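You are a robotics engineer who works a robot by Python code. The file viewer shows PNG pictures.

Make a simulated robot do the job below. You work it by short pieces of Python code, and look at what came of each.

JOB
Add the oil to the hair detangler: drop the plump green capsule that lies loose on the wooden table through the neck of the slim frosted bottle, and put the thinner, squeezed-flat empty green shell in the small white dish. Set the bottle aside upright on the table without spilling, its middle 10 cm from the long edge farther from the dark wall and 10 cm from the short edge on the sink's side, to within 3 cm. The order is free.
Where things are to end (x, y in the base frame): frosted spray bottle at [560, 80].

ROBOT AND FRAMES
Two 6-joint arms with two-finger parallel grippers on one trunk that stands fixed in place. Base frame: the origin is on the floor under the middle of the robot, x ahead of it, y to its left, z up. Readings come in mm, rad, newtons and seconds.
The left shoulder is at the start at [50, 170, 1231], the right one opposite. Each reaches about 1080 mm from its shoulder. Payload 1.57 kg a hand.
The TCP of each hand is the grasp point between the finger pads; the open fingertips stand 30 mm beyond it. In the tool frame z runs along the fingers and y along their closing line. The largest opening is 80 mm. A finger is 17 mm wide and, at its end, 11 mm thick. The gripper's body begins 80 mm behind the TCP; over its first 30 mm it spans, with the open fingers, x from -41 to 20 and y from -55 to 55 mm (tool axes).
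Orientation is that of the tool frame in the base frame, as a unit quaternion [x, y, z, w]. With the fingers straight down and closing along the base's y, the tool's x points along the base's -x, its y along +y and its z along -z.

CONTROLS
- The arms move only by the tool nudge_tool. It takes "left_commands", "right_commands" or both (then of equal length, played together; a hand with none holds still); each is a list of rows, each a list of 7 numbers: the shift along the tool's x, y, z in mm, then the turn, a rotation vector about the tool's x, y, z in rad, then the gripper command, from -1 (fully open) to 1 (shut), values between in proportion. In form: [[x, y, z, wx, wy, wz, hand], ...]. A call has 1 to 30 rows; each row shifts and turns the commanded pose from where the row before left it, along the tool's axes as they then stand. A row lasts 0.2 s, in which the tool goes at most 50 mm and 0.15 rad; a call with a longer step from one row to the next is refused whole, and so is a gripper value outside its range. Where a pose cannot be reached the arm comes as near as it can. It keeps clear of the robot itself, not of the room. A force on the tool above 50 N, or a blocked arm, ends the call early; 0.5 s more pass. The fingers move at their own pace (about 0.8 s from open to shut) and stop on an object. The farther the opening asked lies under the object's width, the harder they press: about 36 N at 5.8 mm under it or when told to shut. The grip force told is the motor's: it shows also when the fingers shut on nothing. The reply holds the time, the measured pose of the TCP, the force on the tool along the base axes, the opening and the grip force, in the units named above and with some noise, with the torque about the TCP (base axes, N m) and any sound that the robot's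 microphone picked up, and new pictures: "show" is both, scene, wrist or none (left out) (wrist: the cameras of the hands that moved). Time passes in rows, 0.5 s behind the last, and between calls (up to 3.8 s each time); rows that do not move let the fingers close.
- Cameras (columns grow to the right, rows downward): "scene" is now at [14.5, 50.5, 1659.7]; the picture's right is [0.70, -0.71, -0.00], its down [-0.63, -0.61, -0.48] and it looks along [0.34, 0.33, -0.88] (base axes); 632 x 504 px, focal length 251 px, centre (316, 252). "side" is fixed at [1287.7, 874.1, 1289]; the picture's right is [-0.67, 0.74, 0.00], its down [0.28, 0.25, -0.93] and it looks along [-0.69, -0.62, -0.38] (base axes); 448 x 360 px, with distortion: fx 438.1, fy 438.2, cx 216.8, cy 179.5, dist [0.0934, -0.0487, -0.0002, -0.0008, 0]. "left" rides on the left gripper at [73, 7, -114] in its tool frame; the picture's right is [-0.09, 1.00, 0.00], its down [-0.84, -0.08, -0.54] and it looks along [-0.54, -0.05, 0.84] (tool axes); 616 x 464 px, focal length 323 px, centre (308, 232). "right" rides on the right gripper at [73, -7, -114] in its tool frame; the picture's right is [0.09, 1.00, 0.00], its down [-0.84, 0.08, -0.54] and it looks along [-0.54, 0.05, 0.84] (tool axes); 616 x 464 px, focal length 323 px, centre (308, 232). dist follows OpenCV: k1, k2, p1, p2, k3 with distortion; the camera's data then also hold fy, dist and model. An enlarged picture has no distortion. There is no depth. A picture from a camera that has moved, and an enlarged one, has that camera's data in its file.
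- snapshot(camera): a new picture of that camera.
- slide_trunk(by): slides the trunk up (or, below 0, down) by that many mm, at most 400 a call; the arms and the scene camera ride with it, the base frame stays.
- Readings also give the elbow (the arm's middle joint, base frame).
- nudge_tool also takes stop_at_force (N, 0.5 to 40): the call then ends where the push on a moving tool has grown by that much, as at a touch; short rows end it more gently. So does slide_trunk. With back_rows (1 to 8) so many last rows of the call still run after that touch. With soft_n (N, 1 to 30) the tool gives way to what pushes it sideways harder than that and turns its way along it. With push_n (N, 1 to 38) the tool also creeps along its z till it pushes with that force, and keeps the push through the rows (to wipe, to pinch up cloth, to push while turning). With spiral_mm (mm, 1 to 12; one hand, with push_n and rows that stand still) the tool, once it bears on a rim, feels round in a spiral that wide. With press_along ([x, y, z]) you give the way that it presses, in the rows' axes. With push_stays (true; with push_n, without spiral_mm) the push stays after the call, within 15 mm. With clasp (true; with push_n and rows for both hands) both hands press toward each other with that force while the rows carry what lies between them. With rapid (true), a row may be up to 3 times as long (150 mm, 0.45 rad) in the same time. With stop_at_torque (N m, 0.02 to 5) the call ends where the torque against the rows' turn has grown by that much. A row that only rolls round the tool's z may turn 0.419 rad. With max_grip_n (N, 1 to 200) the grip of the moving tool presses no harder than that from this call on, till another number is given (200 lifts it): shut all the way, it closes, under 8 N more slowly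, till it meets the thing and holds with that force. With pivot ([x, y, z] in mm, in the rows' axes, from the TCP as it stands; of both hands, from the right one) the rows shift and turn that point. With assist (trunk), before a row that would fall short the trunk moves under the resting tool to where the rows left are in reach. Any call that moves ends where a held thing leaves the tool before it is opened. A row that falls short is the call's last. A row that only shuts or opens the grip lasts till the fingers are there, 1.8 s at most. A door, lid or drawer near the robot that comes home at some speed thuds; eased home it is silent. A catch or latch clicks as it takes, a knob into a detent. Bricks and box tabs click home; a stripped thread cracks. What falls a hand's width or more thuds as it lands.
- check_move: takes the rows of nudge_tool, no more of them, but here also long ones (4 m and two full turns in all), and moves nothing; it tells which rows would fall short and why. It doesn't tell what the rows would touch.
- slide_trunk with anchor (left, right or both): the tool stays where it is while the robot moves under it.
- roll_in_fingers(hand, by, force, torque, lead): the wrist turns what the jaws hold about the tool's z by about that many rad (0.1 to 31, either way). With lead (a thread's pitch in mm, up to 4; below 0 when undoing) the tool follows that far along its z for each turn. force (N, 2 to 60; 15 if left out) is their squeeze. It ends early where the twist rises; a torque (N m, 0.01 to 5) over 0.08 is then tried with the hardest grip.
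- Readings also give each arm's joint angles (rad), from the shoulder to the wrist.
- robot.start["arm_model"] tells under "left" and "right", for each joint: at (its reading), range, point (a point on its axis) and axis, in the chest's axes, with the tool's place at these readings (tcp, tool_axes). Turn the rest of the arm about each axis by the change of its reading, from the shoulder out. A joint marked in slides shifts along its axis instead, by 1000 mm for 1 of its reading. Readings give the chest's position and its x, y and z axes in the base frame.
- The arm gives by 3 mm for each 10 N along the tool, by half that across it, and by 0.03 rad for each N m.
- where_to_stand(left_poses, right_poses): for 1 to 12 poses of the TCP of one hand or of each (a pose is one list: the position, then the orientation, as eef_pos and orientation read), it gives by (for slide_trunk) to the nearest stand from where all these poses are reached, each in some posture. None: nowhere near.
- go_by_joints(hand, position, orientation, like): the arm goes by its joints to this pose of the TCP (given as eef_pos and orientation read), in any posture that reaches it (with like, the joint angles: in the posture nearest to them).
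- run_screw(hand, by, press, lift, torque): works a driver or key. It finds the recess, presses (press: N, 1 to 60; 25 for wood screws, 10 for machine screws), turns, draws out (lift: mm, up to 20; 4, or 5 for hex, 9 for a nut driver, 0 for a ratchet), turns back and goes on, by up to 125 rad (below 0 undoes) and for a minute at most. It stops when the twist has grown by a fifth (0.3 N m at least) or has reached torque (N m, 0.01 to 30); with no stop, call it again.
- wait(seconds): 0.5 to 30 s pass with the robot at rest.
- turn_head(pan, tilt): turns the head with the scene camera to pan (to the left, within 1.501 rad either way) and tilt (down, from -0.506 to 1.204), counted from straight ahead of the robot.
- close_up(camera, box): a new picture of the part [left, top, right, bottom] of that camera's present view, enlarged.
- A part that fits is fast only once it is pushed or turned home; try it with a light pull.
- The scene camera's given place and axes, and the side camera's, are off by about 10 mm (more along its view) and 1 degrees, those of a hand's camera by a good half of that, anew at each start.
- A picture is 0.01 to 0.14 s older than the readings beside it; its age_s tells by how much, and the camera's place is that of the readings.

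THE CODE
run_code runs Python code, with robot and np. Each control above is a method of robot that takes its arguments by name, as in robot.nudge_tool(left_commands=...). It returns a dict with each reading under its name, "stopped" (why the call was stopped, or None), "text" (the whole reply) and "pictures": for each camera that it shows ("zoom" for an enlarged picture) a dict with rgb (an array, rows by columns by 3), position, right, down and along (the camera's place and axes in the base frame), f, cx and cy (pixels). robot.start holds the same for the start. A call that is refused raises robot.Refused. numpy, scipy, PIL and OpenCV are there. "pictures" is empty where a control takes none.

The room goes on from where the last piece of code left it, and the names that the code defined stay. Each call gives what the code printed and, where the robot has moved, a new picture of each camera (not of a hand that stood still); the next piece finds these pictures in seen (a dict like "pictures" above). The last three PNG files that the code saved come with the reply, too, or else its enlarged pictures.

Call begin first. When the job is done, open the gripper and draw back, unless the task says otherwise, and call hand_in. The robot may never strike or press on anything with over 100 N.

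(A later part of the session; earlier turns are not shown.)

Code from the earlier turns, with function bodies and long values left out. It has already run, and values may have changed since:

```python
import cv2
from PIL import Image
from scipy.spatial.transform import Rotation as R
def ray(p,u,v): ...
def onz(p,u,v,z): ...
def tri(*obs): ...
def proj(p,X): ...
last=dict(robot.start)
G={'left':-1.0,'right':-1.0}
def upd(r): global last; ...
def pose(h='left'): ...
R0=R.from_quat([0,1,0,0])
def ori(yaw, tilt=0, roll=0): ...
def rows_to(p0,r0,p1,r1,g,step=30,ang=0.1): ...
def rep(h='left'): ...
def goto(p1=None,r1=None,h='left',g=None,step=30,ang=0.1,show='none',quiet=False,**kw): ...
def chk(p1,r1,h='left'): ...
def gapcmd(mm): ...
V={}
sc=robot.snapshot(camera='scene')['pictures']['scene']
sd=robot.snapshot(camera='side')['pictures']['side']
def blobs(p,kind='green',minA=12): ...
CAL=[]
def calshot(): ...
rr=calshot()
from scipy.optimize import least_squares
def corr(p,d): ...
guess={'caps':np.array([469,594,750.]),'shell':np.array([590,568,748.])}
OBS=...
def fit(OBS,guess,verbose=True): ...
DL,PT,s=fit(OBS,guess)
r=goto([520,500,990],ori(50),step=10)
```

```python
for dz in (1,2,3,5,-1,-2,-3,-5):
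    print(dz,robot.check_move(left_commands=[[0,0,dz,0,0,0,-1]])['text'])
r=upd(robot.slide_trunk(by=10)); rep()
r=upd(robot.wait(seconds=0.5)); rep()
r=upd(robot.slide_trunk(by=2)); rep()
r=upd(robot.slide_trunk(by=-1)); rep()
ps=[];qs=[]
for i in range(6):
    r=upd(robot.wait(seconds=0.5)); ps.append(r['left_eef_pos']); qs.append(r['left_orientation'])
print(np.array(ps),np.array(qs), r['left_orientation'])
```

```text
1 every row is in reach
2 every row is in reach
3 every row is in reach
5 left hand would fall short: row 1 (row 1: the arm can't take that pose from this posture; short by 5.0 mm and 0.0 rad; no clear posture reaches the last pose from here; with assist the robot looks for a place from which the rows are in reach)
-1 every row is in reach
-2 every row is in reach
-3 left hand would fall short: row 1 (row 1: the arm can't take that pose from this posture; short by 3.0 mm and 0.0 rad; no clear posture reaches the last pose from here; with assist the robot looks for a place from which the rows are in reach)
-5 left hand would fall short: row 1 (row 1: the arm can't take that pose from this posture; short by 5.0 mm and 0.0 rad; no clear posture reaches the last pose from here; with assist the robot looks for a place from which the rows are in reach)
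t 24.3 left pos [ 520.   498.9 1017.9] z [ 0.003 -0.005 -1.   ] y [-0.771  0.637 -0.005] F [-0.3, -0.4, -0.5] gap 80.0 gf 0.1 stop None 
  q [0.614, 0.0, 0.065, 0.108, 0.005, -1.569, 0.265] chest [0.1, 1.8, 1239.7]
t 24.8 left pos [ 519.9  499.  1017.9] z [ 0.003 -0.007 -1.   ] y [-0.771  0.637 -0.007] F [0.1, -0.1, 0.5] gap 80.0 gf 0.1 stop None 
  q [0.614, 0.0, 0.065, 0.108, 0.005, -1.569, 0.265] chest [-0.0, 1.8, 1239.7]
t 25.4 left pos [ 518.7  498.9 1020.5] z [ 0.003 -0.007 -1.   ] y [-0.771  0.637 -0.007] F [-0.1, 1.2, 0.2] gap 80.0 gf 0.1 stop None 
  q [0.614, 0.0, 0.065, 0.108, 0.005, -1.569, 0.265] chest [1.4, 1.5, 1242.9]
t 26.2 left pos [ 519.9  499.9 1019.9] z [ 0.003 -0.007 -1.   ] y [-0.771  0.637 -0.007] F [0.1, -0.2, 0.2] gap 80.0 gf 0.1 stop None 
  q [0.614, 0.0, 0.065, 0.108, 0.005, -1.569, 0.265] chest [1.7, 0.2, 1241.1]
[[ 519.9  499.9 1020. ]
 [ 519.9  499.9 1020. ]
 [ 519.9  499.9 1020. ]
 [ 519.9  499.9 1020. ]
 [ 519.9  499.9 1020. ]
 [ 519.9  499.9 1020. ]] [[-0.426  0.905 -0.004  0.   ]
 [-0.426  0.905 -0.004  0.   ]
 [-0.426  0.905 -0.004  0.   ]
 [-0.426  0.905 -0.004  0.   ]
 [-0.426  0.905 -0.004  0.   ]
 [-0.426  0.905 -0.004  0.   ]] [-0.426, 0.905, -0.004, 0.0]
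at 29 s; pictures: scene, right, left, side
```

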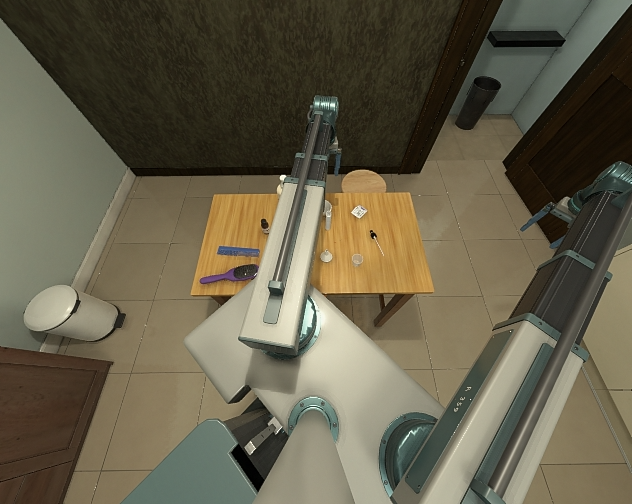

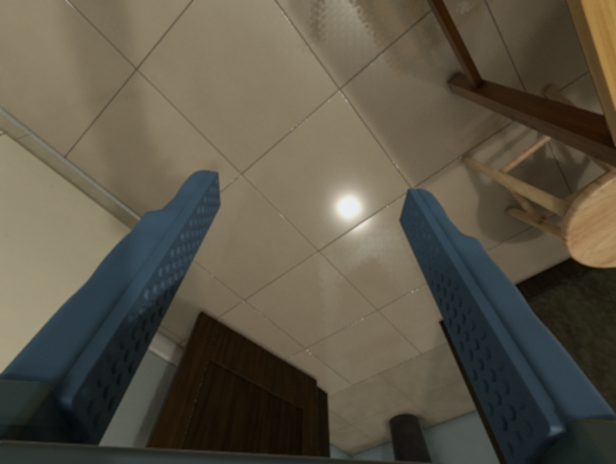

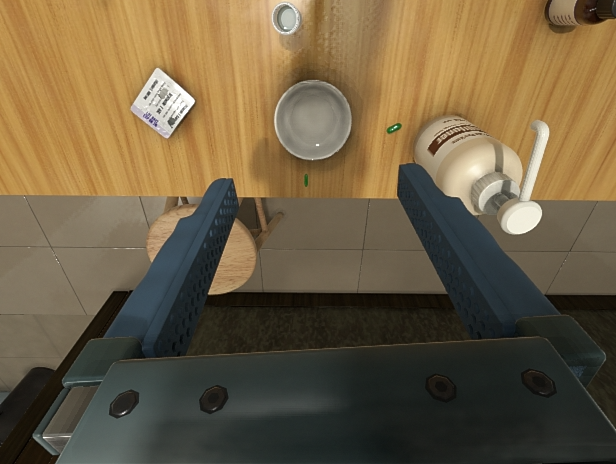

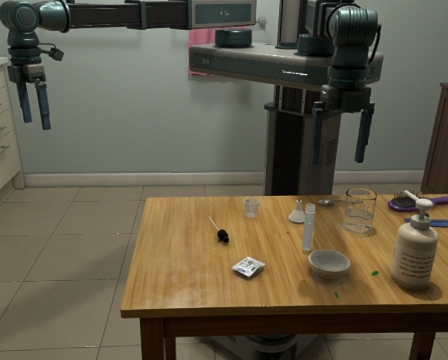

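```python
LOG=[]
def upd(r):
    global last
    if 'left_eef_pos' in r:
        last=r; LOG.append({k:v for k,v in r.items() if k!='pictures'})
    return r
def fkR(q):
    return R.from_rotvec([0,0,q[0]])*R.from_rotvec([-q[4],0,0])*R.from_rotvec([0,-(q[5]+np.pi/2),0])*R.from_rotvec([0,0,q[6]])*R0
def fkW(r):
    q=r['left_joint angles']; rad=400.1+1000*(q[2]+q[3])
    return np.array([50+rad*np.cos(q[0]),170+rad*np.sin(q[0]),1464.8-r['trunk travel left (down, up)'][1]])
def fk(r=None):
    r=r or last
    Rr=fkR(r['left_joint angles']); return fkW(r)+Rr.apply([0,0,220]),Rr
def rep(h='left'):
    p,r=pose(h); pf,rf=fk()
    print('t',last['time_s'],'pos',p,'fk',pf.round(1),'z',rf.apply([0,0,1]),'y',rf.apply([0,1,0]),'dR',(r*rf.inv()).as_rotvec(),'\n  F',last[h+'_wrist_force'],'gap',last[h+'_finger_gap'],'gf',last[h+'_grip_force'],'stop',last['stopped'],'q',last[h+'_joint angles'],'trunk',last['trunk travel left (down, up)'])
    for l in last['text'].split('\n'):
        if any(w in l.lower() for w in ('sound','short','heard','micro','left the')): print('  !!',l)
def wrows(dW,r0,r1,g,step=20,ang=0.07):
    rv=(r0.inv()*r1).as_rotvec()
    n=int(max(1,np.ceil(np.linalg.norm(dW)/step),np.ceil(np.linalg.norm(rv)/ang)))
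    rows=[];rc=r0
    for i in range(n):
        rn=rc*R.from_rotvec(rv/n)
        d=np.array([dW[0],dW[1],0])/n+rn.apply([0,0,220])-rc.apply([0,0,220])
        rows.append([*map(float,rc.inv().apply(d)),*map(float,rv/n),float(g)]); rc=rn
    return rows
def play(rows,quiet=False,**kw):
    for i in range(0,len(rows),30):
        r=upd(robot.nudge_tool(left_commands=rows[i:i+30],**kw))
        if r['stopped'] or 'out of reach' in r['text']: break
    if not quiet: rep()
    return r
def plan(xy=None,r1=None,tip=0,step=20,ang=0.07):
    # xy: where the point tip mm beyond the TCP should be (fk frame)
    p0,r0=fk(); r1=r0 if r1 is None else r1
    W0=fkW(last)
    W1=W0[:2] if xy is None else np.array(xy[:2],float)-r1.apply([0,0,220+tip])[:2]
    return wrows(W1-W0[:2],r0,r1,G['left'],step,ang)
def mv(xy=None,r1=None,tip=0,step=20,ang=0.07,**kw): return play(plan(xy,r1,tip,step,ang),**kw)
def sh(dx,dy,step=10,**kw):
    r0=fk()[1]; return play(wrows(np.array([dx,dy]),r0,r0,G['left'],step),**kw)
def tz(by,**kw):
    r=upd(robot.slide_trunk(by=float(by),**kw)); rep(); return r
def grip(mm,n=1,**kw):
    G['left']=float(np.clip(gapcmd(mm),-1,1)); return play([[0,0,0,0,0,0,G['left']]]*n,**kw)
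def fixpic(p,r=None):
    # camera pose from joint readings (steady) instead of the noisy pose reading
    r=r or last
    pm=np.array(r['left_eef_pos']); 
    pf,rf=fk(r)
    q=dict(p)
    q['position']=pf+rf.apply(CAMP)
    q['right'],q['down'],q['along']=rf.apply(CAMA)
    return q
p0=robot.start['pictures']['left']; rs=R.from_quat(robot.start['left_orientation'])
CAMP=rs.inv().apply(p0['position']-np.array(robot.start['left_eef_pos'])); CAMA=rs.inv().apply([p0['right'],p0['down'],p0['along']])
print(CAMP,CAMA)
def ends(p,b,z):
    P=np.array([onz(p,u,v,z)[:2] for u,v in b['hull']],np.float32)
    mm=cv2.moments(cv2.convexHull(P)); c=np.array([mm['m10'],mm['m01']])/mm['m00']
    a=0.5*np.arctan2(2*mm['mu11'],mm['mu20']-mm['mu02']); d=np.array([np.cos(a),np.sin(a)]); n=np.array([-d[1],d[0]])
    return c,np.degrees(a),np.ptp(P@d),np.ptp(P@n)
for k in 'ab':
    for b in blobs(V[k],minA=60): print(k,ends(corr(V[k],DL),b,742.5))
print('nozzle',*tri((corr(CAL[6],DL),552,128),(corr(CAL[0],DL),583,163),(corr(CAL[4],DL),612,102)))
rep()
mv([595,570],ori(32))
grip(24)
tz(-100)
```

```text
[  74.014    6.521 -113.565] [[-0.094  0.996 -0.004]
 [-0.836 -0.081 -0.542]
 [-0.54  -0.048  0.84 ]]
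a (array([594.04 , 570.509]), np.float64(46.16769590955408), np.float64(17.80613181038052), np.float64(4.4269197960601865))
a (array([471.065, 594.809]), np.float64(-17.443763810792923), np.float64(18.00615533161522), np.float64(7.785908450194825))
b (array([594.824, 570.355]), np.float64(46.09818593286517), np.float64(17.773323587532673), np.float64(4.1559205753454656))
b (array([472.405, 594.954]), np.float64(-16.58013614863093), np.float64(17.75162708196956), np.float64(8.35592799927224))
nozzle [397.094 603.116 903.905] [0.482 1.812 1.331]
t 29.3 pos [ 519.9  499.9 1020. ] fk [ 519.4  499.5 1021.8] z [ 0.004 -0.003 -1.   ] y [-0.77   0.638 -0.005] dR [-0.004  0.001  0.001] 
  F [0.2, 0.1, -1.0] gap 80.0 gf 0.0 stop None q [0.614, 0.0, 0.065, 0.108, 0.005, -1.569, 0.265] trunk [-747.0, 223.0]
t 30.9 pos [ 595.   569.8 1018.6] fk [ 594.2  569.3 1021.8] z [ 0.001  0.005 -1.   ] y [-0.527  0.85   0.003] dR [0.001 0.003 0.002] 
  F [0.6, 0.5, -0.5] gap 80.0 gf 0.1 stop None q [0.632, 0.0, 0.115, 0.159, -0.003, -1.567, -0.077] trunk [-747.0, 223.0]
t 32.0 pos [ 595.2  569.9 1018.6] fk [ 594.7  569.7 1021.8] z [-0.004  0.001 -1.   ] y [-0.527  0.85   0.003] dR [-0.001  0.003 -0.   ] 
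  F [0.1, 0.2, 0.3] gap 24.0 gf 0.1 stop None q [0.632, 0.0, 0.117, 0.159, -0.003, -1.573, -0.077] trunk [-747.0, 223.0]
t 33.7 pos [596.1 571.  920.1] fk [595.1 569.9 921.8] z [-0.002  0.002 -1.   ] y [-0.527  0.85   0.003] dR [ 0.     0.003 -0.   ] 
  F [0.7, 0.8, 0.1] gap 24.0 gf 0.1 stop None q [0.632, 0.0, 0.117, 0.159, -0.003, -1.571, -0.077] trunk [-647.0, 323.0]
at 34 s; pictures: scene, right, left, side
```

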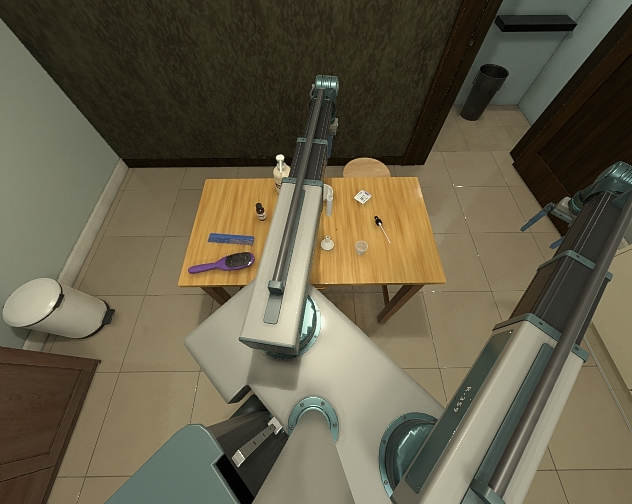

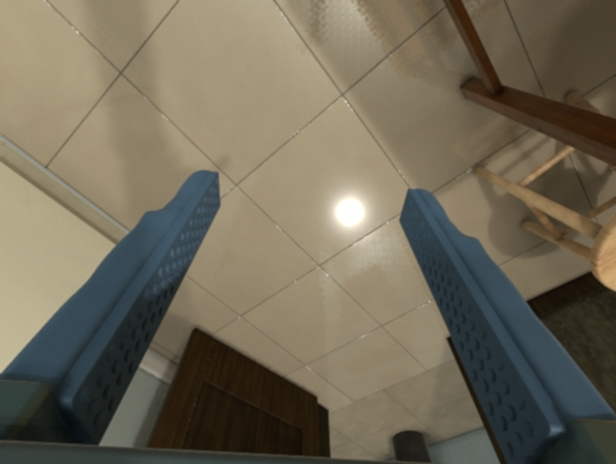

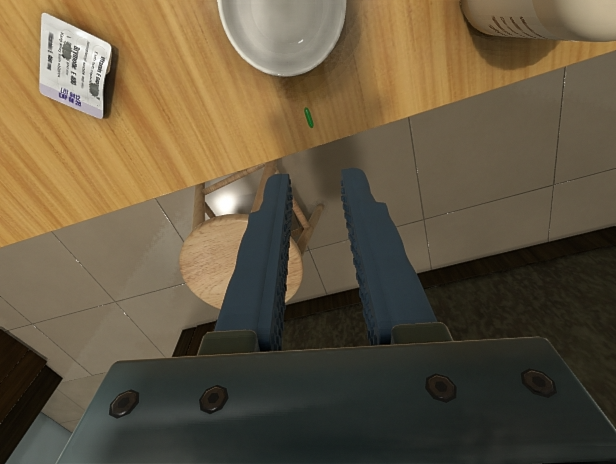

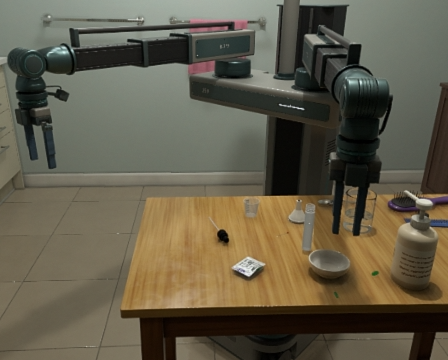

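```python
SH=[]
def shot(box=None,cam='left'):
    p=robot.snapshot(camera=cam)['pictures'][cam] if box is None else robot.close_up(camera=cam,box=box)['pictures']['zoom']
    return fixpic(p) if cam=='left' else p
mv([594.5,570],ori(46))
SH.append(shot([230,60,390,180]))
tz(-80)
SH.append(shot([230,90,390,210]))
tz(-40)
SH.append(shot([250,115,370,205]))
for p in SH:
    for b in blobs(p,minA=60): print(b['c'],ends(corr(p,DL),b,742),ends(corr(p,DL),b,746)[0])
print(tri(*[(corr(p,DL),*blobs(p,minA=60)[0]['c']) for p in SH]))
p=corr(SH[-1],DL); pf,rf=fk()
print([proj(p,pf+rf.apply([x,y,30])) for x in (-8.5,8.5) for y in (-12,12)])
```

```text
t 35.2 pos [595.6 570.9 920. ] fk [594.4 570.8 921.8] z [-0.001  0.001 -1.   ] y [-0.719  0.695  0.002] dR [-0.002  0.    -0.002] 
  F [0.3, -0.6, 0.1] gap 24.0 gf 0.0 stop None q [0.634, 0.0, 0.117, 0.159, -0.002, -1.571, 0.169] trunk [-647.0, 323.0]
t 36.6 pos [594.8 570.2 839.7] fk [594.4 570.8 841.8] z [-0.001  0.001 -1.   ] y [-0.719  0.695  0.002] dR [-0.002  0.    -0.001] 
  F [-0.1, 0.2, -0.1] gap 24.0 gf 0.1 stop None q [0.634, 0.0, 0.117, 0.159, -0.002, -1.571, 0.168] trunk [-567.0, 403.0]
t 38.0 pos [594.7 570.2 800.2] fk [592.8 569.6 801.8] z [-0.001  0.001 -1.   ] y [-0.719  0.695  0.002] dR [-0.002  0.    -0.001] 
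  F [0.0, -0.1, 0.3] gap 24.0 gf 0.1 stop None q [0.634, 0.0, 0.117, 0.157, -0.002, -1.571, 0.168] trunk [-527.0, 443.0]
[305.003 220.107] (array([593.996, 569.68 ]), np.float64(45.705061144300394), np.float64(18.46410427159003), np.float64(4.687996670428191)) [593.301 569.008]
[309.009 221.514] (array([594.48 , 570.052]), np.float64(45.915810366152584), np.float64(18.669881823146397), np.float64(4.705873816676743)) [593.515 569.122]
[310.616 292.629] (array([593.831, 569.283]), np.float64(45.6805483914132), np.float64(19.059275053062947), np.float64(4.8523181840516045)) [592.621 568.129]
(array([594.544, 570.086, 739.466]), array([0.248, 0.513, 0.297]))
[array([210.354, 496.672]), array([452.411, 480.284]), array([191.513, 338.828]), array([448.022, 320.532])]
at 38 s; pictures: scene, right, left, side, 069_zoom.png, 071_zoom.png, 073_zoom.png
```

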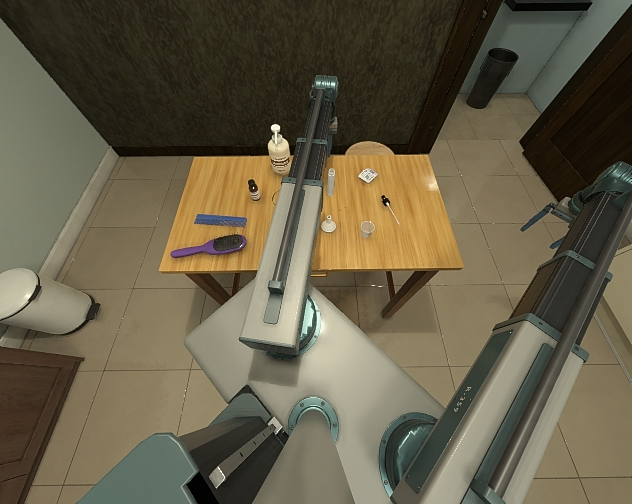

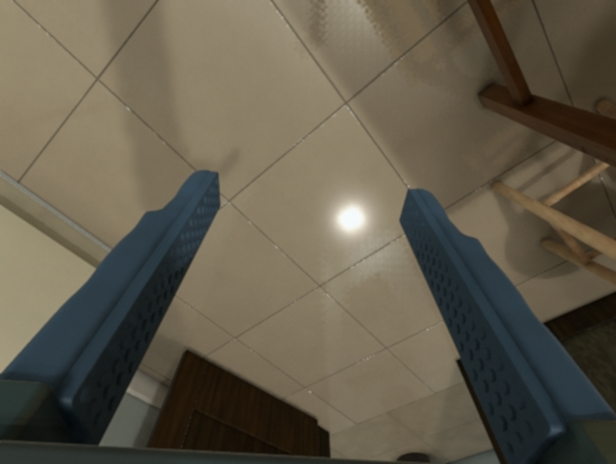

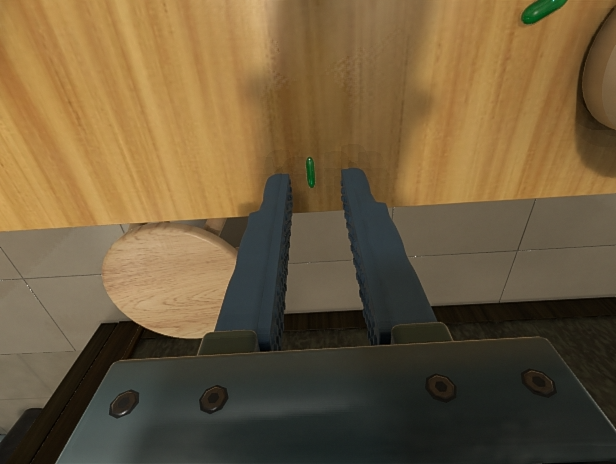

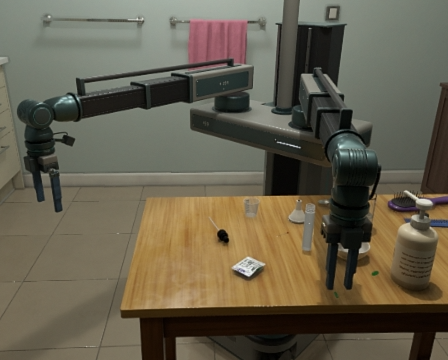

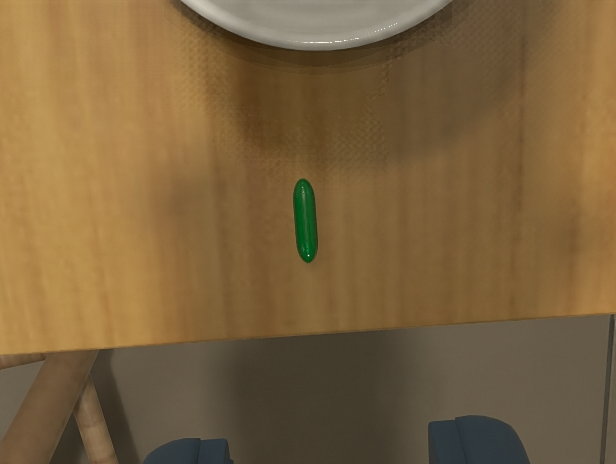

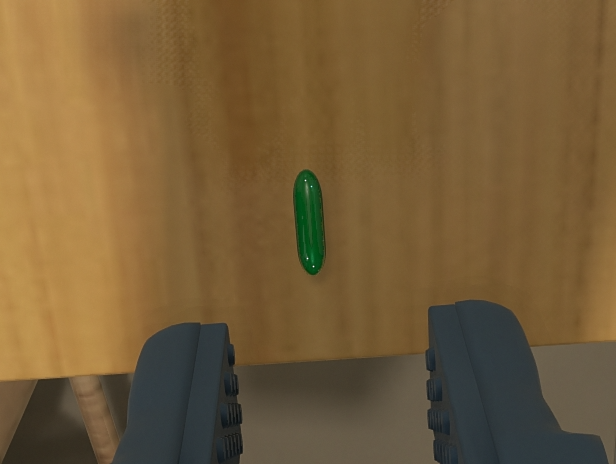

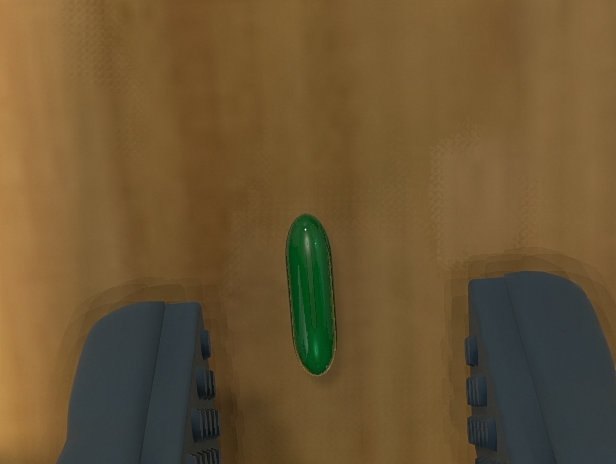

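```python
sh(0.5,-0.5)
tz(-12,stop_at_force=3)
if not last['stopped']:
    tz(-24,stop_at_force=3)
print(last['text'])
upd(robot.wait(seconds=0.6)); rep()
a=shot([250,130,380,228]); b=shot([305,260,385,324],'side')
```

```text
t 38.9 pos [596.6 569.5 799.4] fk [595.2 569.7 801.8] z [-0.001  0.001 -1.   ] y [-0.718  0.696  0.002] dR [-0.002  0.     0.   ] 
  F [0.5, -0.3, -0.4] gap 24.0 gf 0.0 stop None q [0.632, 0.0, 0.117, 0.159, -0.002, -1.571, 0.169] trunk [-527.0, 443.0]
t 40.2 pos [595.8 568.9 787.3] fk [595.2 569.7 789.8] z [-0.001  0.001 -1.   ] y [-0.718  0.696  0.002] dR [-0.002  0.     0.   ] 
  F [0.1, 0.4, 0.4] gap 24.0 gf 0.0 stop None q [0.632, 0.0, 0.117, 0.159, -0.002, -1.571, 0.169] trunk [-515.0, 455.0]
t 41.7 pos [597.8 570.3 779.8] fk [597.1 570.6 781.8] z [-0. -0. -1.] y [-0.718  0.696  0.   ] dR [-0.003  0.001  0.   ] 
  F [0.5, -1.2, 0.8] gap 24.0 gf 0.1 stop the force on the tool changed by as much as was asked; the commanded pose is now the measured one q [0.632, 0.0, 0.119, 0.159, 0.0, -1.571, 0.169] trunk [-507.0, 463.0]
time_s: 41.7
left_eef_pos: [597.8, 570.3, 779.8]
left_orientation: [-0.39, 0.921, -0.001, -0.001]
left_wrist_force: [0.5, -1.2, 0.8]
left_torque: [-0.06, -0.01, 0.01]
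left_finger_gap: 24.0
left_grip_force: 0.1
left_joint angles: [0.632, 0.0, 0.119, 0.159, 0.0, -1.571, 0.169]
left_elbow: [514.3, 509.7, 1001.5]
right_eef_pos: [794.2, -169.2, 779.4]
right_orientation: [0.001, 1.0, 0.001, -0.001]
right_wrist_force: [-0.5, -0.4, -0.4]
right_torque: [-0.01, -0.01, -0.03]
right_finger_gap: 80.1
right_grip_force: 0.1
right_joint angles: [-0.002, 0.0, 0.148, 0.194, 0.0, -1.573, 0.002]
right_elbow: [693.1, -169.2, 1002.9]
trunk travel left (down, up): [-507.0, 463.0]
chest position: [1.3, 1.6, 1001.6]
chest axes: [[1.0, 0.0, -0.0012], [0.0, 1.0, -0.0003], [0.0012, 0.0003, 1.0]]
head pan, tilt: [0.775, 1.073]
stopped: the force on the tool changed by as much as was asked; the commanded pose is now the measured one
t 42.3 pos [597.9 570.6 779.8] fk [597.1 570.6 781.8] z [-0. -0. -1.] y [-0.717  0.697  0.   ] dR [-0.001  0.002 -0.001] 
  F [-0.4, -1.3, 0.3] gap 24.0 gf 0.1 stop None q [0.632, 0.0, 0.119, 0.159, 0.0, -1.571, 0.168] trunk [-507.0, 463.0]
at 42 s; pictures: scene, right, left, side, 079_zoom.png, 080_zoom.png
```

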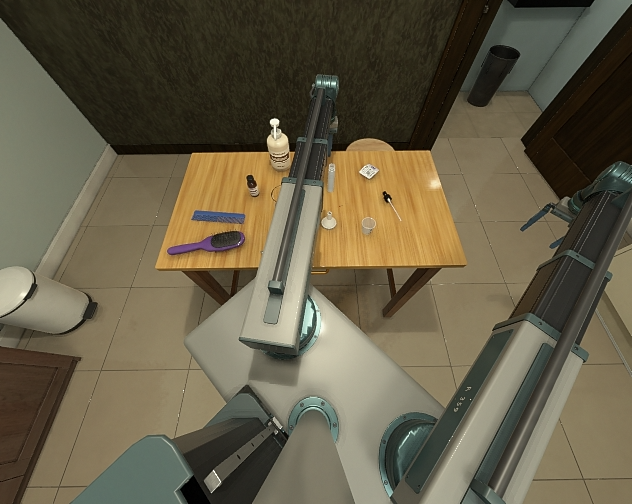

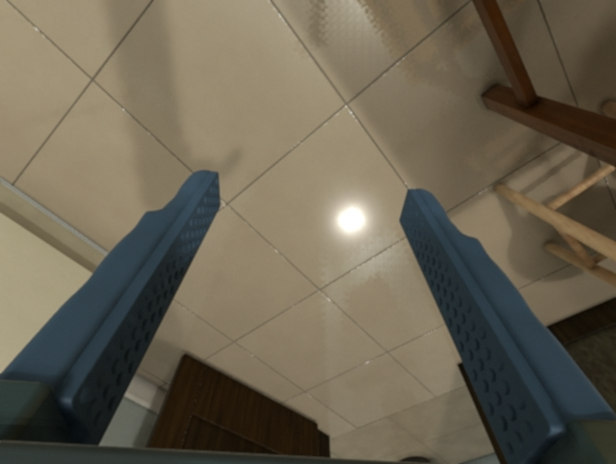

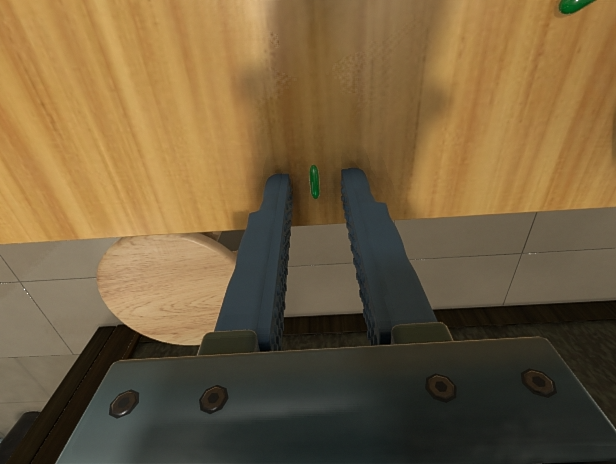

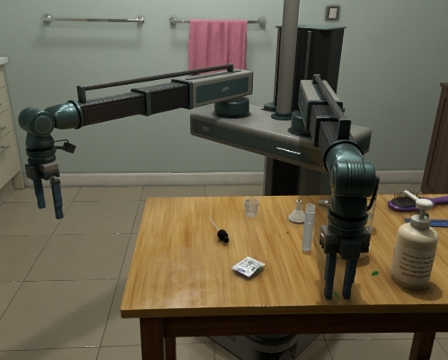

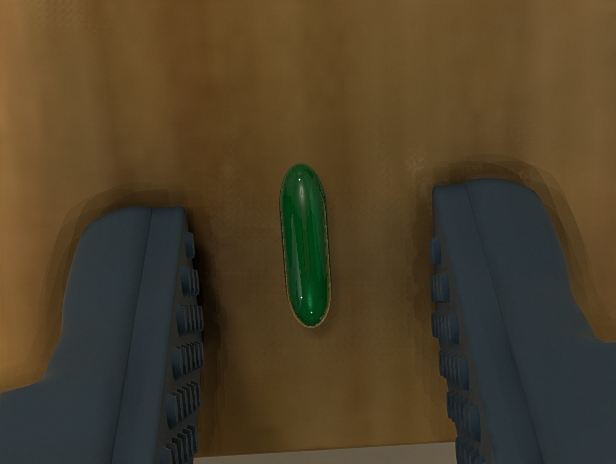

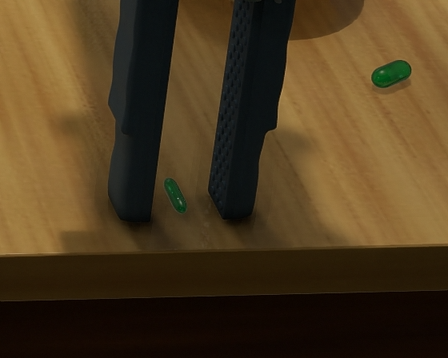

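```python
tz(1)
sh(-1.2,-1.7)
grip(10,max_grip_n=8)
tz(-0.7)
a=shot([250,130,380,228])
grip(1,n=2,max_grip_n=8)
upd(robot.wait(seconds=0.6)); rep()
tz(15)
a=shot([250,130,380,228]); b=shot([305,250,385,314],'side')
```

```text
t 42.9 pos [598.  571.4 781.9] fk [596.3 571.7 782.8] z [-0. -0. -1.] y [-0.719  0.695  0.   ] dR [ 0.002  0.001 -0.001] 
  F [-0.2, -0.5, 0.6] gap 24.0 gf 0.0 stop None q [0.634, 0.0, 0.119, 0.159, 0.0, -1.571, 0.168] trunk [-508.0, 462.0]
t 43.5 pos [598.3 570.1 780.7] fk [595.2 569.7 782.8] z [-0.001  0.001 -1.   ] y [-0.718  0.696  0.002] dR [ 0.    -0.001  0.   ] 
  F [-0.3, 0.3, -0.3] gap 24.0 gf 0.1 stop None q [0.632, 0.0, 0.117, 0.159, -0.002, -1.571, 0.169] trunk [-508.0, 462.0]
t 44.6 pos [596.4 570.5 780.3] fk [595.9 570.3 782.8] z [ 0.002  0.004 -1.   ] y [-0.718  0.696  0.001] dR [0.001 0.002 0.   ] 
  F [-0.2, 0.3, -0.5] gap 12.4 gf 0.0 stop None q [0.632, 0.0, 0.117, 0.159, -0.002, -1.567, 0.169] trunk [-508.0, 462.0]
t 45.8 pos [594.7 569.3 781.3] fk [596.2 569.1 781.8] z [-0.     0.003 -1.   ] y [-0.718  0.696  0.003] dR [-0.001  0.003  0.   ] 
  F [-0.2, 0.4, 0.7] gap 12.4 gf 0.0 stop None q [0.63, 0.0, 0.117, 0.159, -0.003, -1.569, 0.171] trunk [-507.0, 463.0]
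t 47.5 pos [596.6 569.7 780.4] fk [597.1 569.7 781.8] z [ 0.004  0.006 -1.   ] y [-0.718  0.696  0.002] dR [-0.001  0.002  0.   ] 
  F [-1.3, 0.2, 0.2] gap 4.2 gf 9.3 stop None q [0.63, 0.0, 0.117, 0.159, -0.003, -1.564, 0.171] trunk [-507.0, 463.0]
t 48.1 pos [596.6 569.7 780.4] fk [597.1 569.7 781.8] z [ 0.004  0.006 -1.   ] y [-0.718  0.696  0.002] dR [-0.001  0.002  0.   ] 
  F [-0.1, -0.3, -0.8] gap 4.2 gf 10.0 stop None q [0.63, 0.0, 0.117, 0.159, -0.003, -1.564, 0.171] trunk [-507.0, 463.0]
t 49.0 pos [597.  568.9 793.4] fk [595.2 568.3 796.8] z [ 0.002  0.005 -1.   ] y [-0.718  0.696  0.002] dR [-0. -0.  0.] 
  F [0.2, 0.3, 0.0] gap 4.2 gf 9.8 stop None q [0.63, 0.0, 0.117, 0.157, -0.003, -1.566, 0.171] trunk [-522.0, 448.0]
at 49 s; pictures: scene, right, left, side, 086_zoom.png, 090_zoom.png, 091_zoom.png
```

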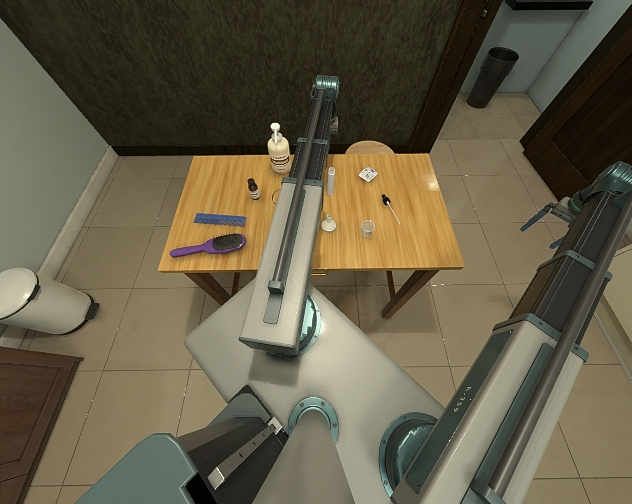

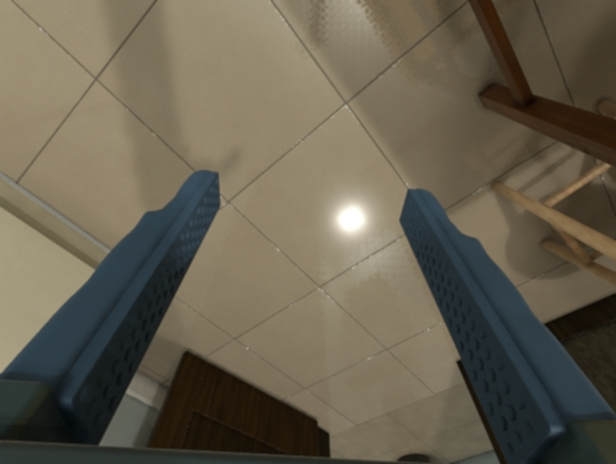

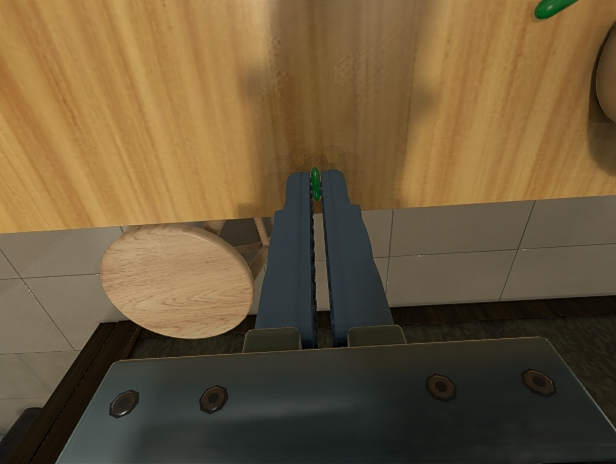

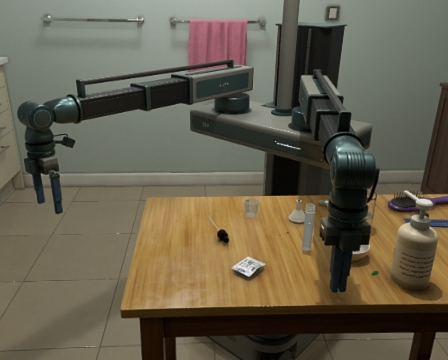

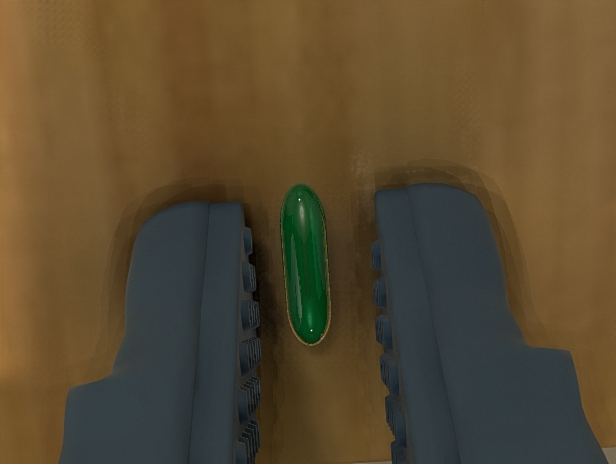

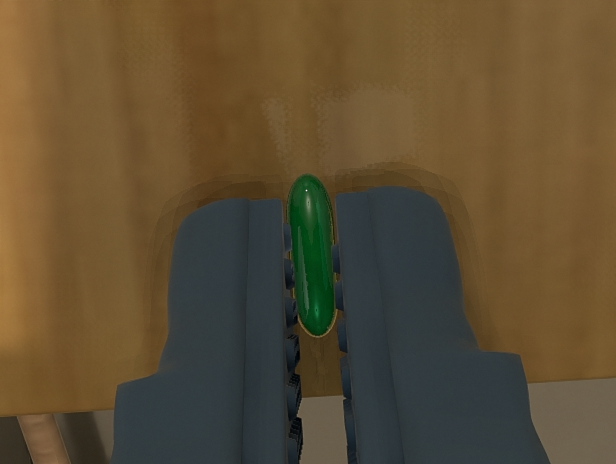

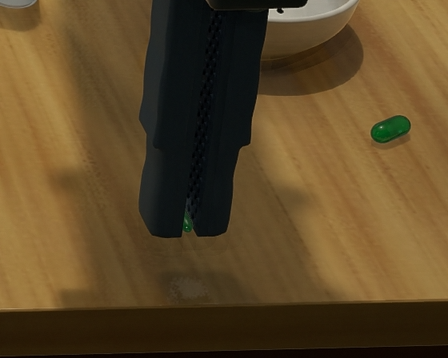

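```python
dish,e=tri((corr(V['a'],DL),253.5,263.5),(corr(V['b'],DL),346.5,280)); print(dish,e)
tz(45)
mv([590,565],ori(108))
mv(dish[:2]+[1,1],ori(108))
pd=shot(); b=shot([290,215,380,287],'side')
```

```text
[529.671 515.563 771.543] [0.281 0.281]
t 50.0 pos [596.6 568.8 840.6] fk [595.2 568.3 841.8] z [ 0.002  0.005 -1.   ] y [-0.718  0.696  0.002] dR [-0. -0.  0.] 
  F [-0.1, -0.2, -0.6] gap 4.2 gf 8.9 stop None q [0.63, 0.0, 0.117, 0.157, -0.003, -1.566, 0.171] trunk [-567.0, 403.0]
t 53.6 pos [593.8 566.8 840.7] fk [590.1 565.8 841.8] z [ 0.001 -0.005 -1.   ] y [-0.951 -0.309  0.001] dR [ 0.001  0.002 -0.   ] 
  F [0.7, 0.0, 0.1] gap 4.2 gf 9.8 stop None q [0.634, 0.0, 0.115, 0.155, 0.005, -1.573, 1.251] trunk [-567.0, 403.0]
t 54.9 pos [531.4 517.7 839.8] fk [529.2 516.6 841.8] z [-0.004  0.001 -1.   ] y [-0.951 -0.309  0.004] dR [-0.001 -0.002 -0.   ] 
  F [-0.2, -0.3, 1.0] gap 4.2 gf 9.6 stop None q [0.625, 0.0, 0.077, 0.115, -0.003, -1.574, 1.26] trunk [-567.0, 403.0]
at 55 s; pictures: scene, right, left, side, 097_zoom.png
```

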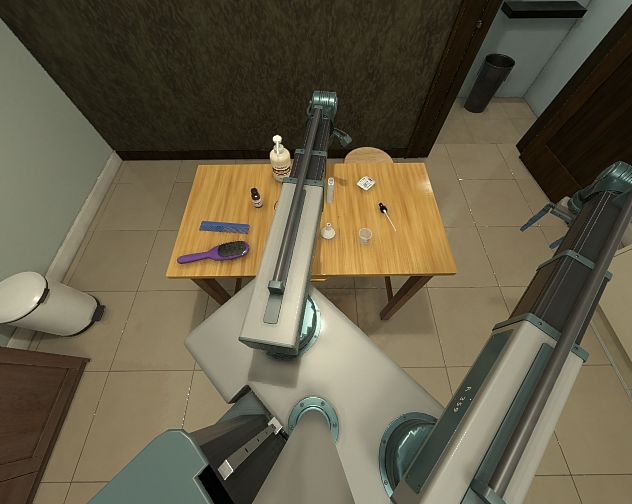

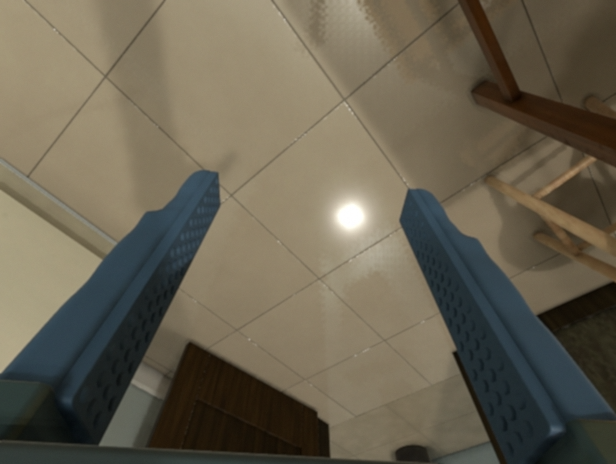

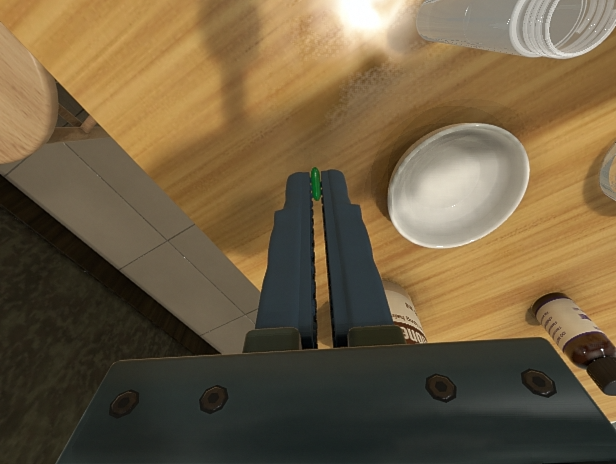

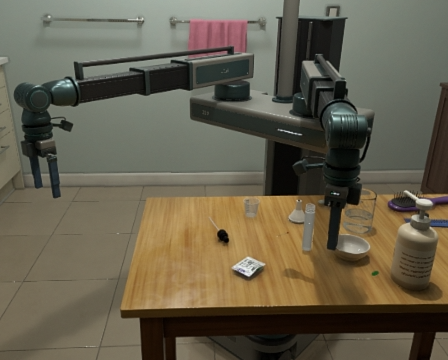

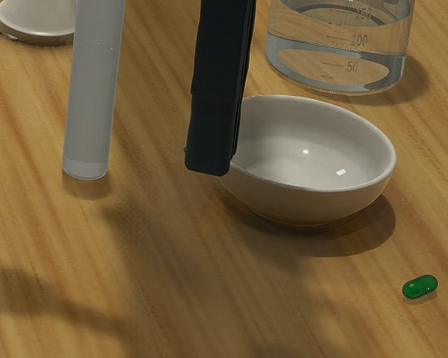

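```python
import os,glob
fs=sorted(glob.glob('*.png')); print(fs)
sd=seen['side']; 
print('dish now',*tri((corr(pd,DL),459,184),(sd,352.5,243.5)))
print('on z',onz(corr(pd,DL),459,184,773.5), 'side now',onz(sd,352.5,243.5,784.5),'side before',onz(sd,329.5,259.5,784.5))
ims=[f for f in fs if 'side' in f]
tiles=[np.array(Image.open(f).convert('RGB').crop((270,150,448,320)).resize((356,340))) for f in ims[-6:]]
print(ims[-6:])
Image.fromarray(np.vstack([np.hstack(tiles[:3]),np.hstack(tiles[3:])])).save('hist.png')
for l in LOG[-22:]: print(l['time_s'],l['left_eef_pos'],l['left_wrist_force'],[x for x in l['text'].split('\n') if ':' not in x or 'sound' in x])
print(proj(corr(SH[1],DL),dish+[28,28,0]),proj(corr(SH[0],DL),dish+[28,28,0]))
```

```text
['cal.png']
dish now [432.263 511.499 771.281] [4.954 4.954]
on z [438.197 506.921 773.5  ] side now [446.845 521.771 784.5  ] side before [540.379 516.626 784.5  ]
[]
Traceback (most recent call last):
  File "code14", line 10, in <module>
    Image.fromarray(np.vstack([np.hstack(tiles[:3]),np.hstack(tiles[3:])])).save('hist.png')
                               ~~~~~~~~~^^^^^^^^^^^
ValueError: need at least one array to concatenate
at 55 s; pictures: none, as the robot has not moved
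```

```python
for l in LOG[:9]: print(l['time_s'],l['left_eef_pos'],l['left_wrist_force'],l['stopped'],[x for x in l['text'].split('\n') if ':' not in x or 'sound' in x])
print('old rim would be at',[proj(corr(s_,DL),dish+[28,28,0]) for s_ in SH])
mv([500,520],ori(55))
p1=shot()
mv([440,516],ori(55))
p2=shot()
Image.fromarray(np.hstack([p1['rgb'],p2['rgb']]).astype(np.uint8)).save('d.png')
```

```text
30.9 [595.0, 569.8, 1018.6] [0.6, 0.5, -0.5] None []
32.0 [595.2, 569.9, 1018.6] [0.1, 0.2, 0.3] None []
33.7 [596.1, 571.0, 920.1] [0.7, 0.8, 0.1] None []
35.2 [595.6, 570.9, 920.0] [0.3, -0.6, 0.1] None []
36.6 [594.8, 570.2, 839.7] [-0.1, 0.2, -0.1] None []
38.0 [594.7, 570.2, 800.2] [0.0, -0.1, 0.3] None []
38.9 [596.6, 569.5, 799.4] [0.5, -0.3, -0.4] None []
40.2 [595.8, 568.9, 787.3] [0.1, 0.4, 0.4] None []
41.7 [597.8, 570.3, 779.8] [0.5, -1.2, 0.8] the force on the tool changed by as much as was asked; the commanded pose is now the measured one []
old rim would be at [array([331.755,  16.947]), array([347.594, -32.473]), array([376.557, -69.079])]
t 58.1 pos [502.3 519.7 839.6] fk [500.  519.8 841.8] z [ 0.002  0.004 -1.   ] y [-0.82   0.572  0.001] dR [-0.001  0.001  0.   ] 
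  F [0.1, -0.2, 0.3] gap 4.2 gf 9.1 stop None q [0.66, 0.0, 0.066, 0.103, -0.002, -1.567, 0.302] trunk [-567.0, 403.0]
t 59.1 pos [443.3 517.5 840.8] fk [442.6 517.8 841.8] z [ 0.006 -0.004 -1.   ] y [-0.816  0.578 -0.007] dR [ 0.001  0.002 -0.001] 
  F [-0.1, -0.2, -0.8] gap 4.2 gf 9.7 stop None q [0.728, 0.0, 0.044, 0.08, 0.007, -1.569, 0.227] trunk [-567.0, 403.0]
at 59 s; pictures: scene, left, side, d.png
```

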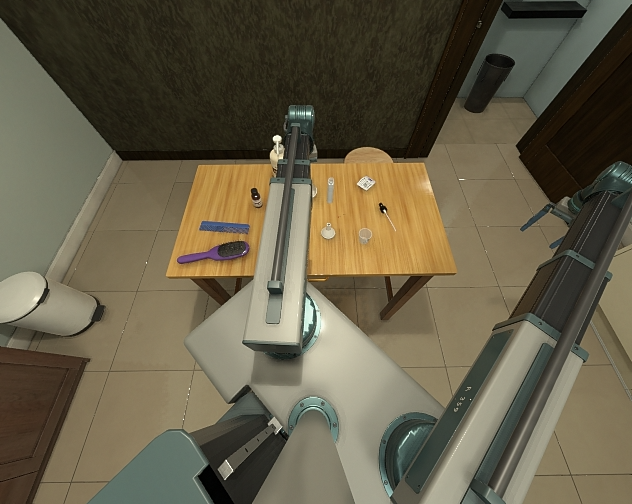

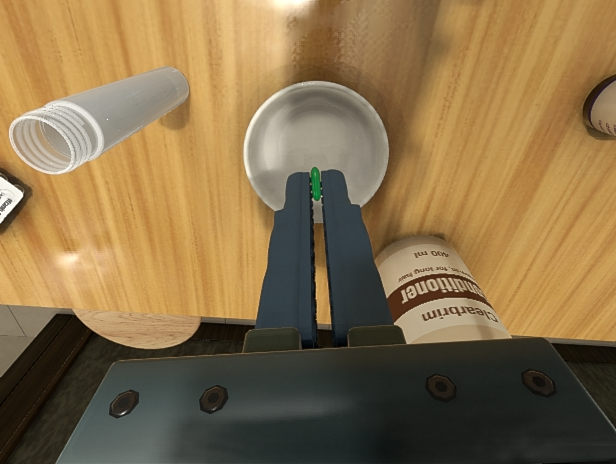

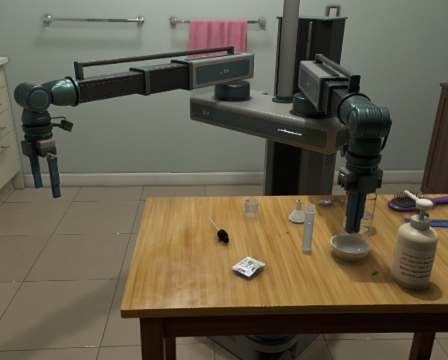

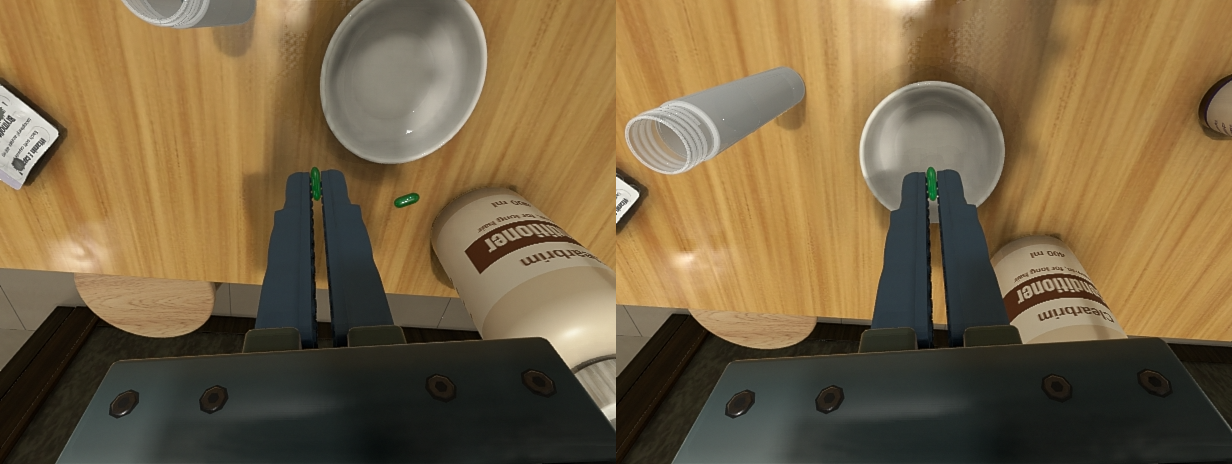

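```python
def fkW(r):
    q=r['left_joint angles']; rad=400.9+1000*(q[2]+q[3])
    return np.array([50+rad*np.cos(q[0]),170+rad*np.sin(q[0]),1463.0-r['trunk travel left (down, up)'][1]])
print('fk err',np.mean([np.array(l['left_eef_pos'])-fk(l)[0] for l in LOG],0),np.std([np.array(l['left_eef_pos'])-fk(l)[0] for l in LOG],0))
for p in SH+[pd,p1,p2]: p['position']=p['position']+np.array([0.65,0.5,-1.8])
for p in SH: OBS.append((p,'shell',blobs(p,minA=60)[0]['c']))
OBS.append((p1,'caps',[b for b in blobs(p1) if b['c'][0]>380][0]['c']))
OBS.append((p2,'neck',(41,143)))
def fit(OBS,guess,zfix):
    names=list(guess)
    def res(x):
        out=[]
        for p,n,uv in OBS:
            i=names.index(n); out+=list((proj(corr(p,x[:6]),x[6+3*i:9+3*i])-uv)*323/p['f'])
        for n,z in zfix.items(): out.append((x[8+3*names.index(n)]-z)*2)
        out+=list(x[:3]/6*0.7)+list(x[3:6]/0.012*0.7)
        return np.array(out)
    s=least_squares(res,np.r_[np.zeros(6),np.concatenate([guess[n] for n in names])],loss='soft_l1',x_scale='jac')
    P={n:s.x[6+3*i:9+3*i] for i,n in enumerate(names)}
    print('d',s.x[:3],s.x[3:6]*1000,'rms',np.sqrt(np.mean(s.fun[:-6]**2)))
    for n in P: print(n,P[n])
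    return s.x[:6],P,s
DL,PT,s=fit(OBS,guess,dict(caps=754,shell=752.2,corner=750))
print(s.fun.round(1))
p=corr(p2,DL); pf,rf=fk()
print('tips',[proj(p,pf+rf.apply([x,0,30])) for x in (-8.5,0,8.5)],'shell',proj(p,pf+rf.apply([0,0,28])))
def circ(P):
    P=np.array(P)[:,:2]; A=np.c_[2*P,np.ones(len(P))]; s=np.linalg.lstsq(A,(P**2).sum(1),rcond=None)[0]
    return s[:2],np.sqrt(s[2]+s[0]**2+s[1]**2)
for z in (776,780,784):
    print(z,circ([onz(corr(p2,DL),u,v,z) for u,v in [(244,153),(316,81),(389,151),(262,104),(370,103),(262,198),(372,196)]]),circ([onz(corr(p1,DL),u,v,z) for u,v in [(321,88),(385,163),(487,57),(361,0),(467,0),(455,135)]]))
```

```text
fk err [ 0.456 -0.3   -0.12 ] [1.153 0.516 0.748]
d [-4.476 10.436 -5.968] [  1.245  12.458 -17.556] rms 0.7091468716241917
caps [472.047 594.316 753.976]
shell [595.332 570.51  752.199]
neck [484.632 434.915 865.876]
pin [453.312 359.128 756.163]
pump [442.388 652.032 930.313]
corner [911.145 298.467 749.997]
[-0.1  0.6  0.5  0.2  0.5 -0.2  0.5 -0.6  0.7 -0.4 -0.7  0.1 -0.8  0.6  0.4 -0.7  0.7 -0.8  0.7  0.5  0.5 -0.2  0.  -0.8  0.  -0.8 -0.7  0.6 -0.7
  0.7 -0.3  0.4  0.   0.   1.1  1.9 -0.1  0.2 -1.7  1.2 -1.3 -0.7  0.2  2.  -0.8  0.4  0.2 -0.3 -0.2 -0.3  1.2  1.1 -0.  -1.3 -0.9  0.7 -1.  -1.2
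  0.4  0.2  0.7 -0.9  0.4  0.4 -0.9 -0.3 -0.1  0.3  0.  -1.   0.3  0.4 -0.8  0.2  0.5 -0.3 -0.  -0.  -0.  -0.5  1.2 -0.7  0.1  0.7 -1. ]
tips [array([314.471, 197.19 ]), array([313.461, 182.452]), array([312.394, 166.881])] shell [313.535 184.064]
776 (array([441.803, 519.709]), np.float64(43.68755989895694)) (array([437.167, 518.244]), np.float64(44.147230730504326))
780 (array([440.945, 518.513]), np.float64(42.759033111535025)) (array([437.648, 517.092]), np.float64(43.20759441973481))
784 (array([440.087, 517.318]), np.float64(41.830506324100824)) (array([438.128, 515.94 ]), np.float64(42.26795810896245))
at 59 s; pictures: none, as the robot has not moved
```

```python
sh(-2,0)
tz(-35)
tz(-24,stop_at_force=2)
if last['stopped']: tz(1.5)
a=shot([220,110,410,253]); b=shot([305,160,445,272],'side')
```

```text
t 59.6 pos [440.8 516.4 840.9] fk [439.9 517.5 840. ] z [ 0.005 -0.003 -1.   ] y [-0.815  0.579 -0.005] dR [-0.     0.001  0.001] 
  F [0.0, -0.7, 0.4] gap 4.2 gf 9.7 stop None q [0.73, 0.0, 0.042, 0.079, 0.005, -1.569, 0.223] trunk [-567.0, 403.0]
t 60.5 pos [439.7 516.1 804.7] fk [439.9 517.5 805. ] z [ 0.005 -0.003 -1.   ] y [-0.816  0.578 -0.005] dR [-0.003  0.002 -0.001] 
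  F [0.7, 0.3, 0.5] gap 4.2 gf 9.2 stop None q [0.73, 0.0, 0.042, 0.079, 0.005, -1.569, 0.225] trunk [-532.0, 438.0]
t 62.4 pos [440.9 517.9 787.9] fk [441.4 518.2 788. ] z [ 0.001 -0.002 -1.   ] y [-0.815  0.579 -0.002] dR [-0.     0.     0.001] 
  F [0.1, -1.3, 2.3] gap 4.2 gf 8.6 stop the force on the tool changed by as much as was asked; the commanded pose is now the measured one q [0.728, 0.0, 0.044, 0.079, 0.002, -1.571, 0.225] trunk [-515.0, 455.0]
t 63.0 pos [441.1 517.6 790.9] fk [441.7 518.5 789. ] z [ 0.003 -0.    -1.   ] y [-0.815  0.579 -0.002] dR [-0.001 -0.     0.001] 
  F [0.0, -0.1, 0.6] gap 4.2 gf 9.8 stop None q [0.728, 0.0, 0.044, 0.079, 0.002, -1.569, 0.225] trunk [-516.0, 454.0]
at 63 s; pictures: scene, right, left, side, 108_zoom.png, 109_zoom.png
```

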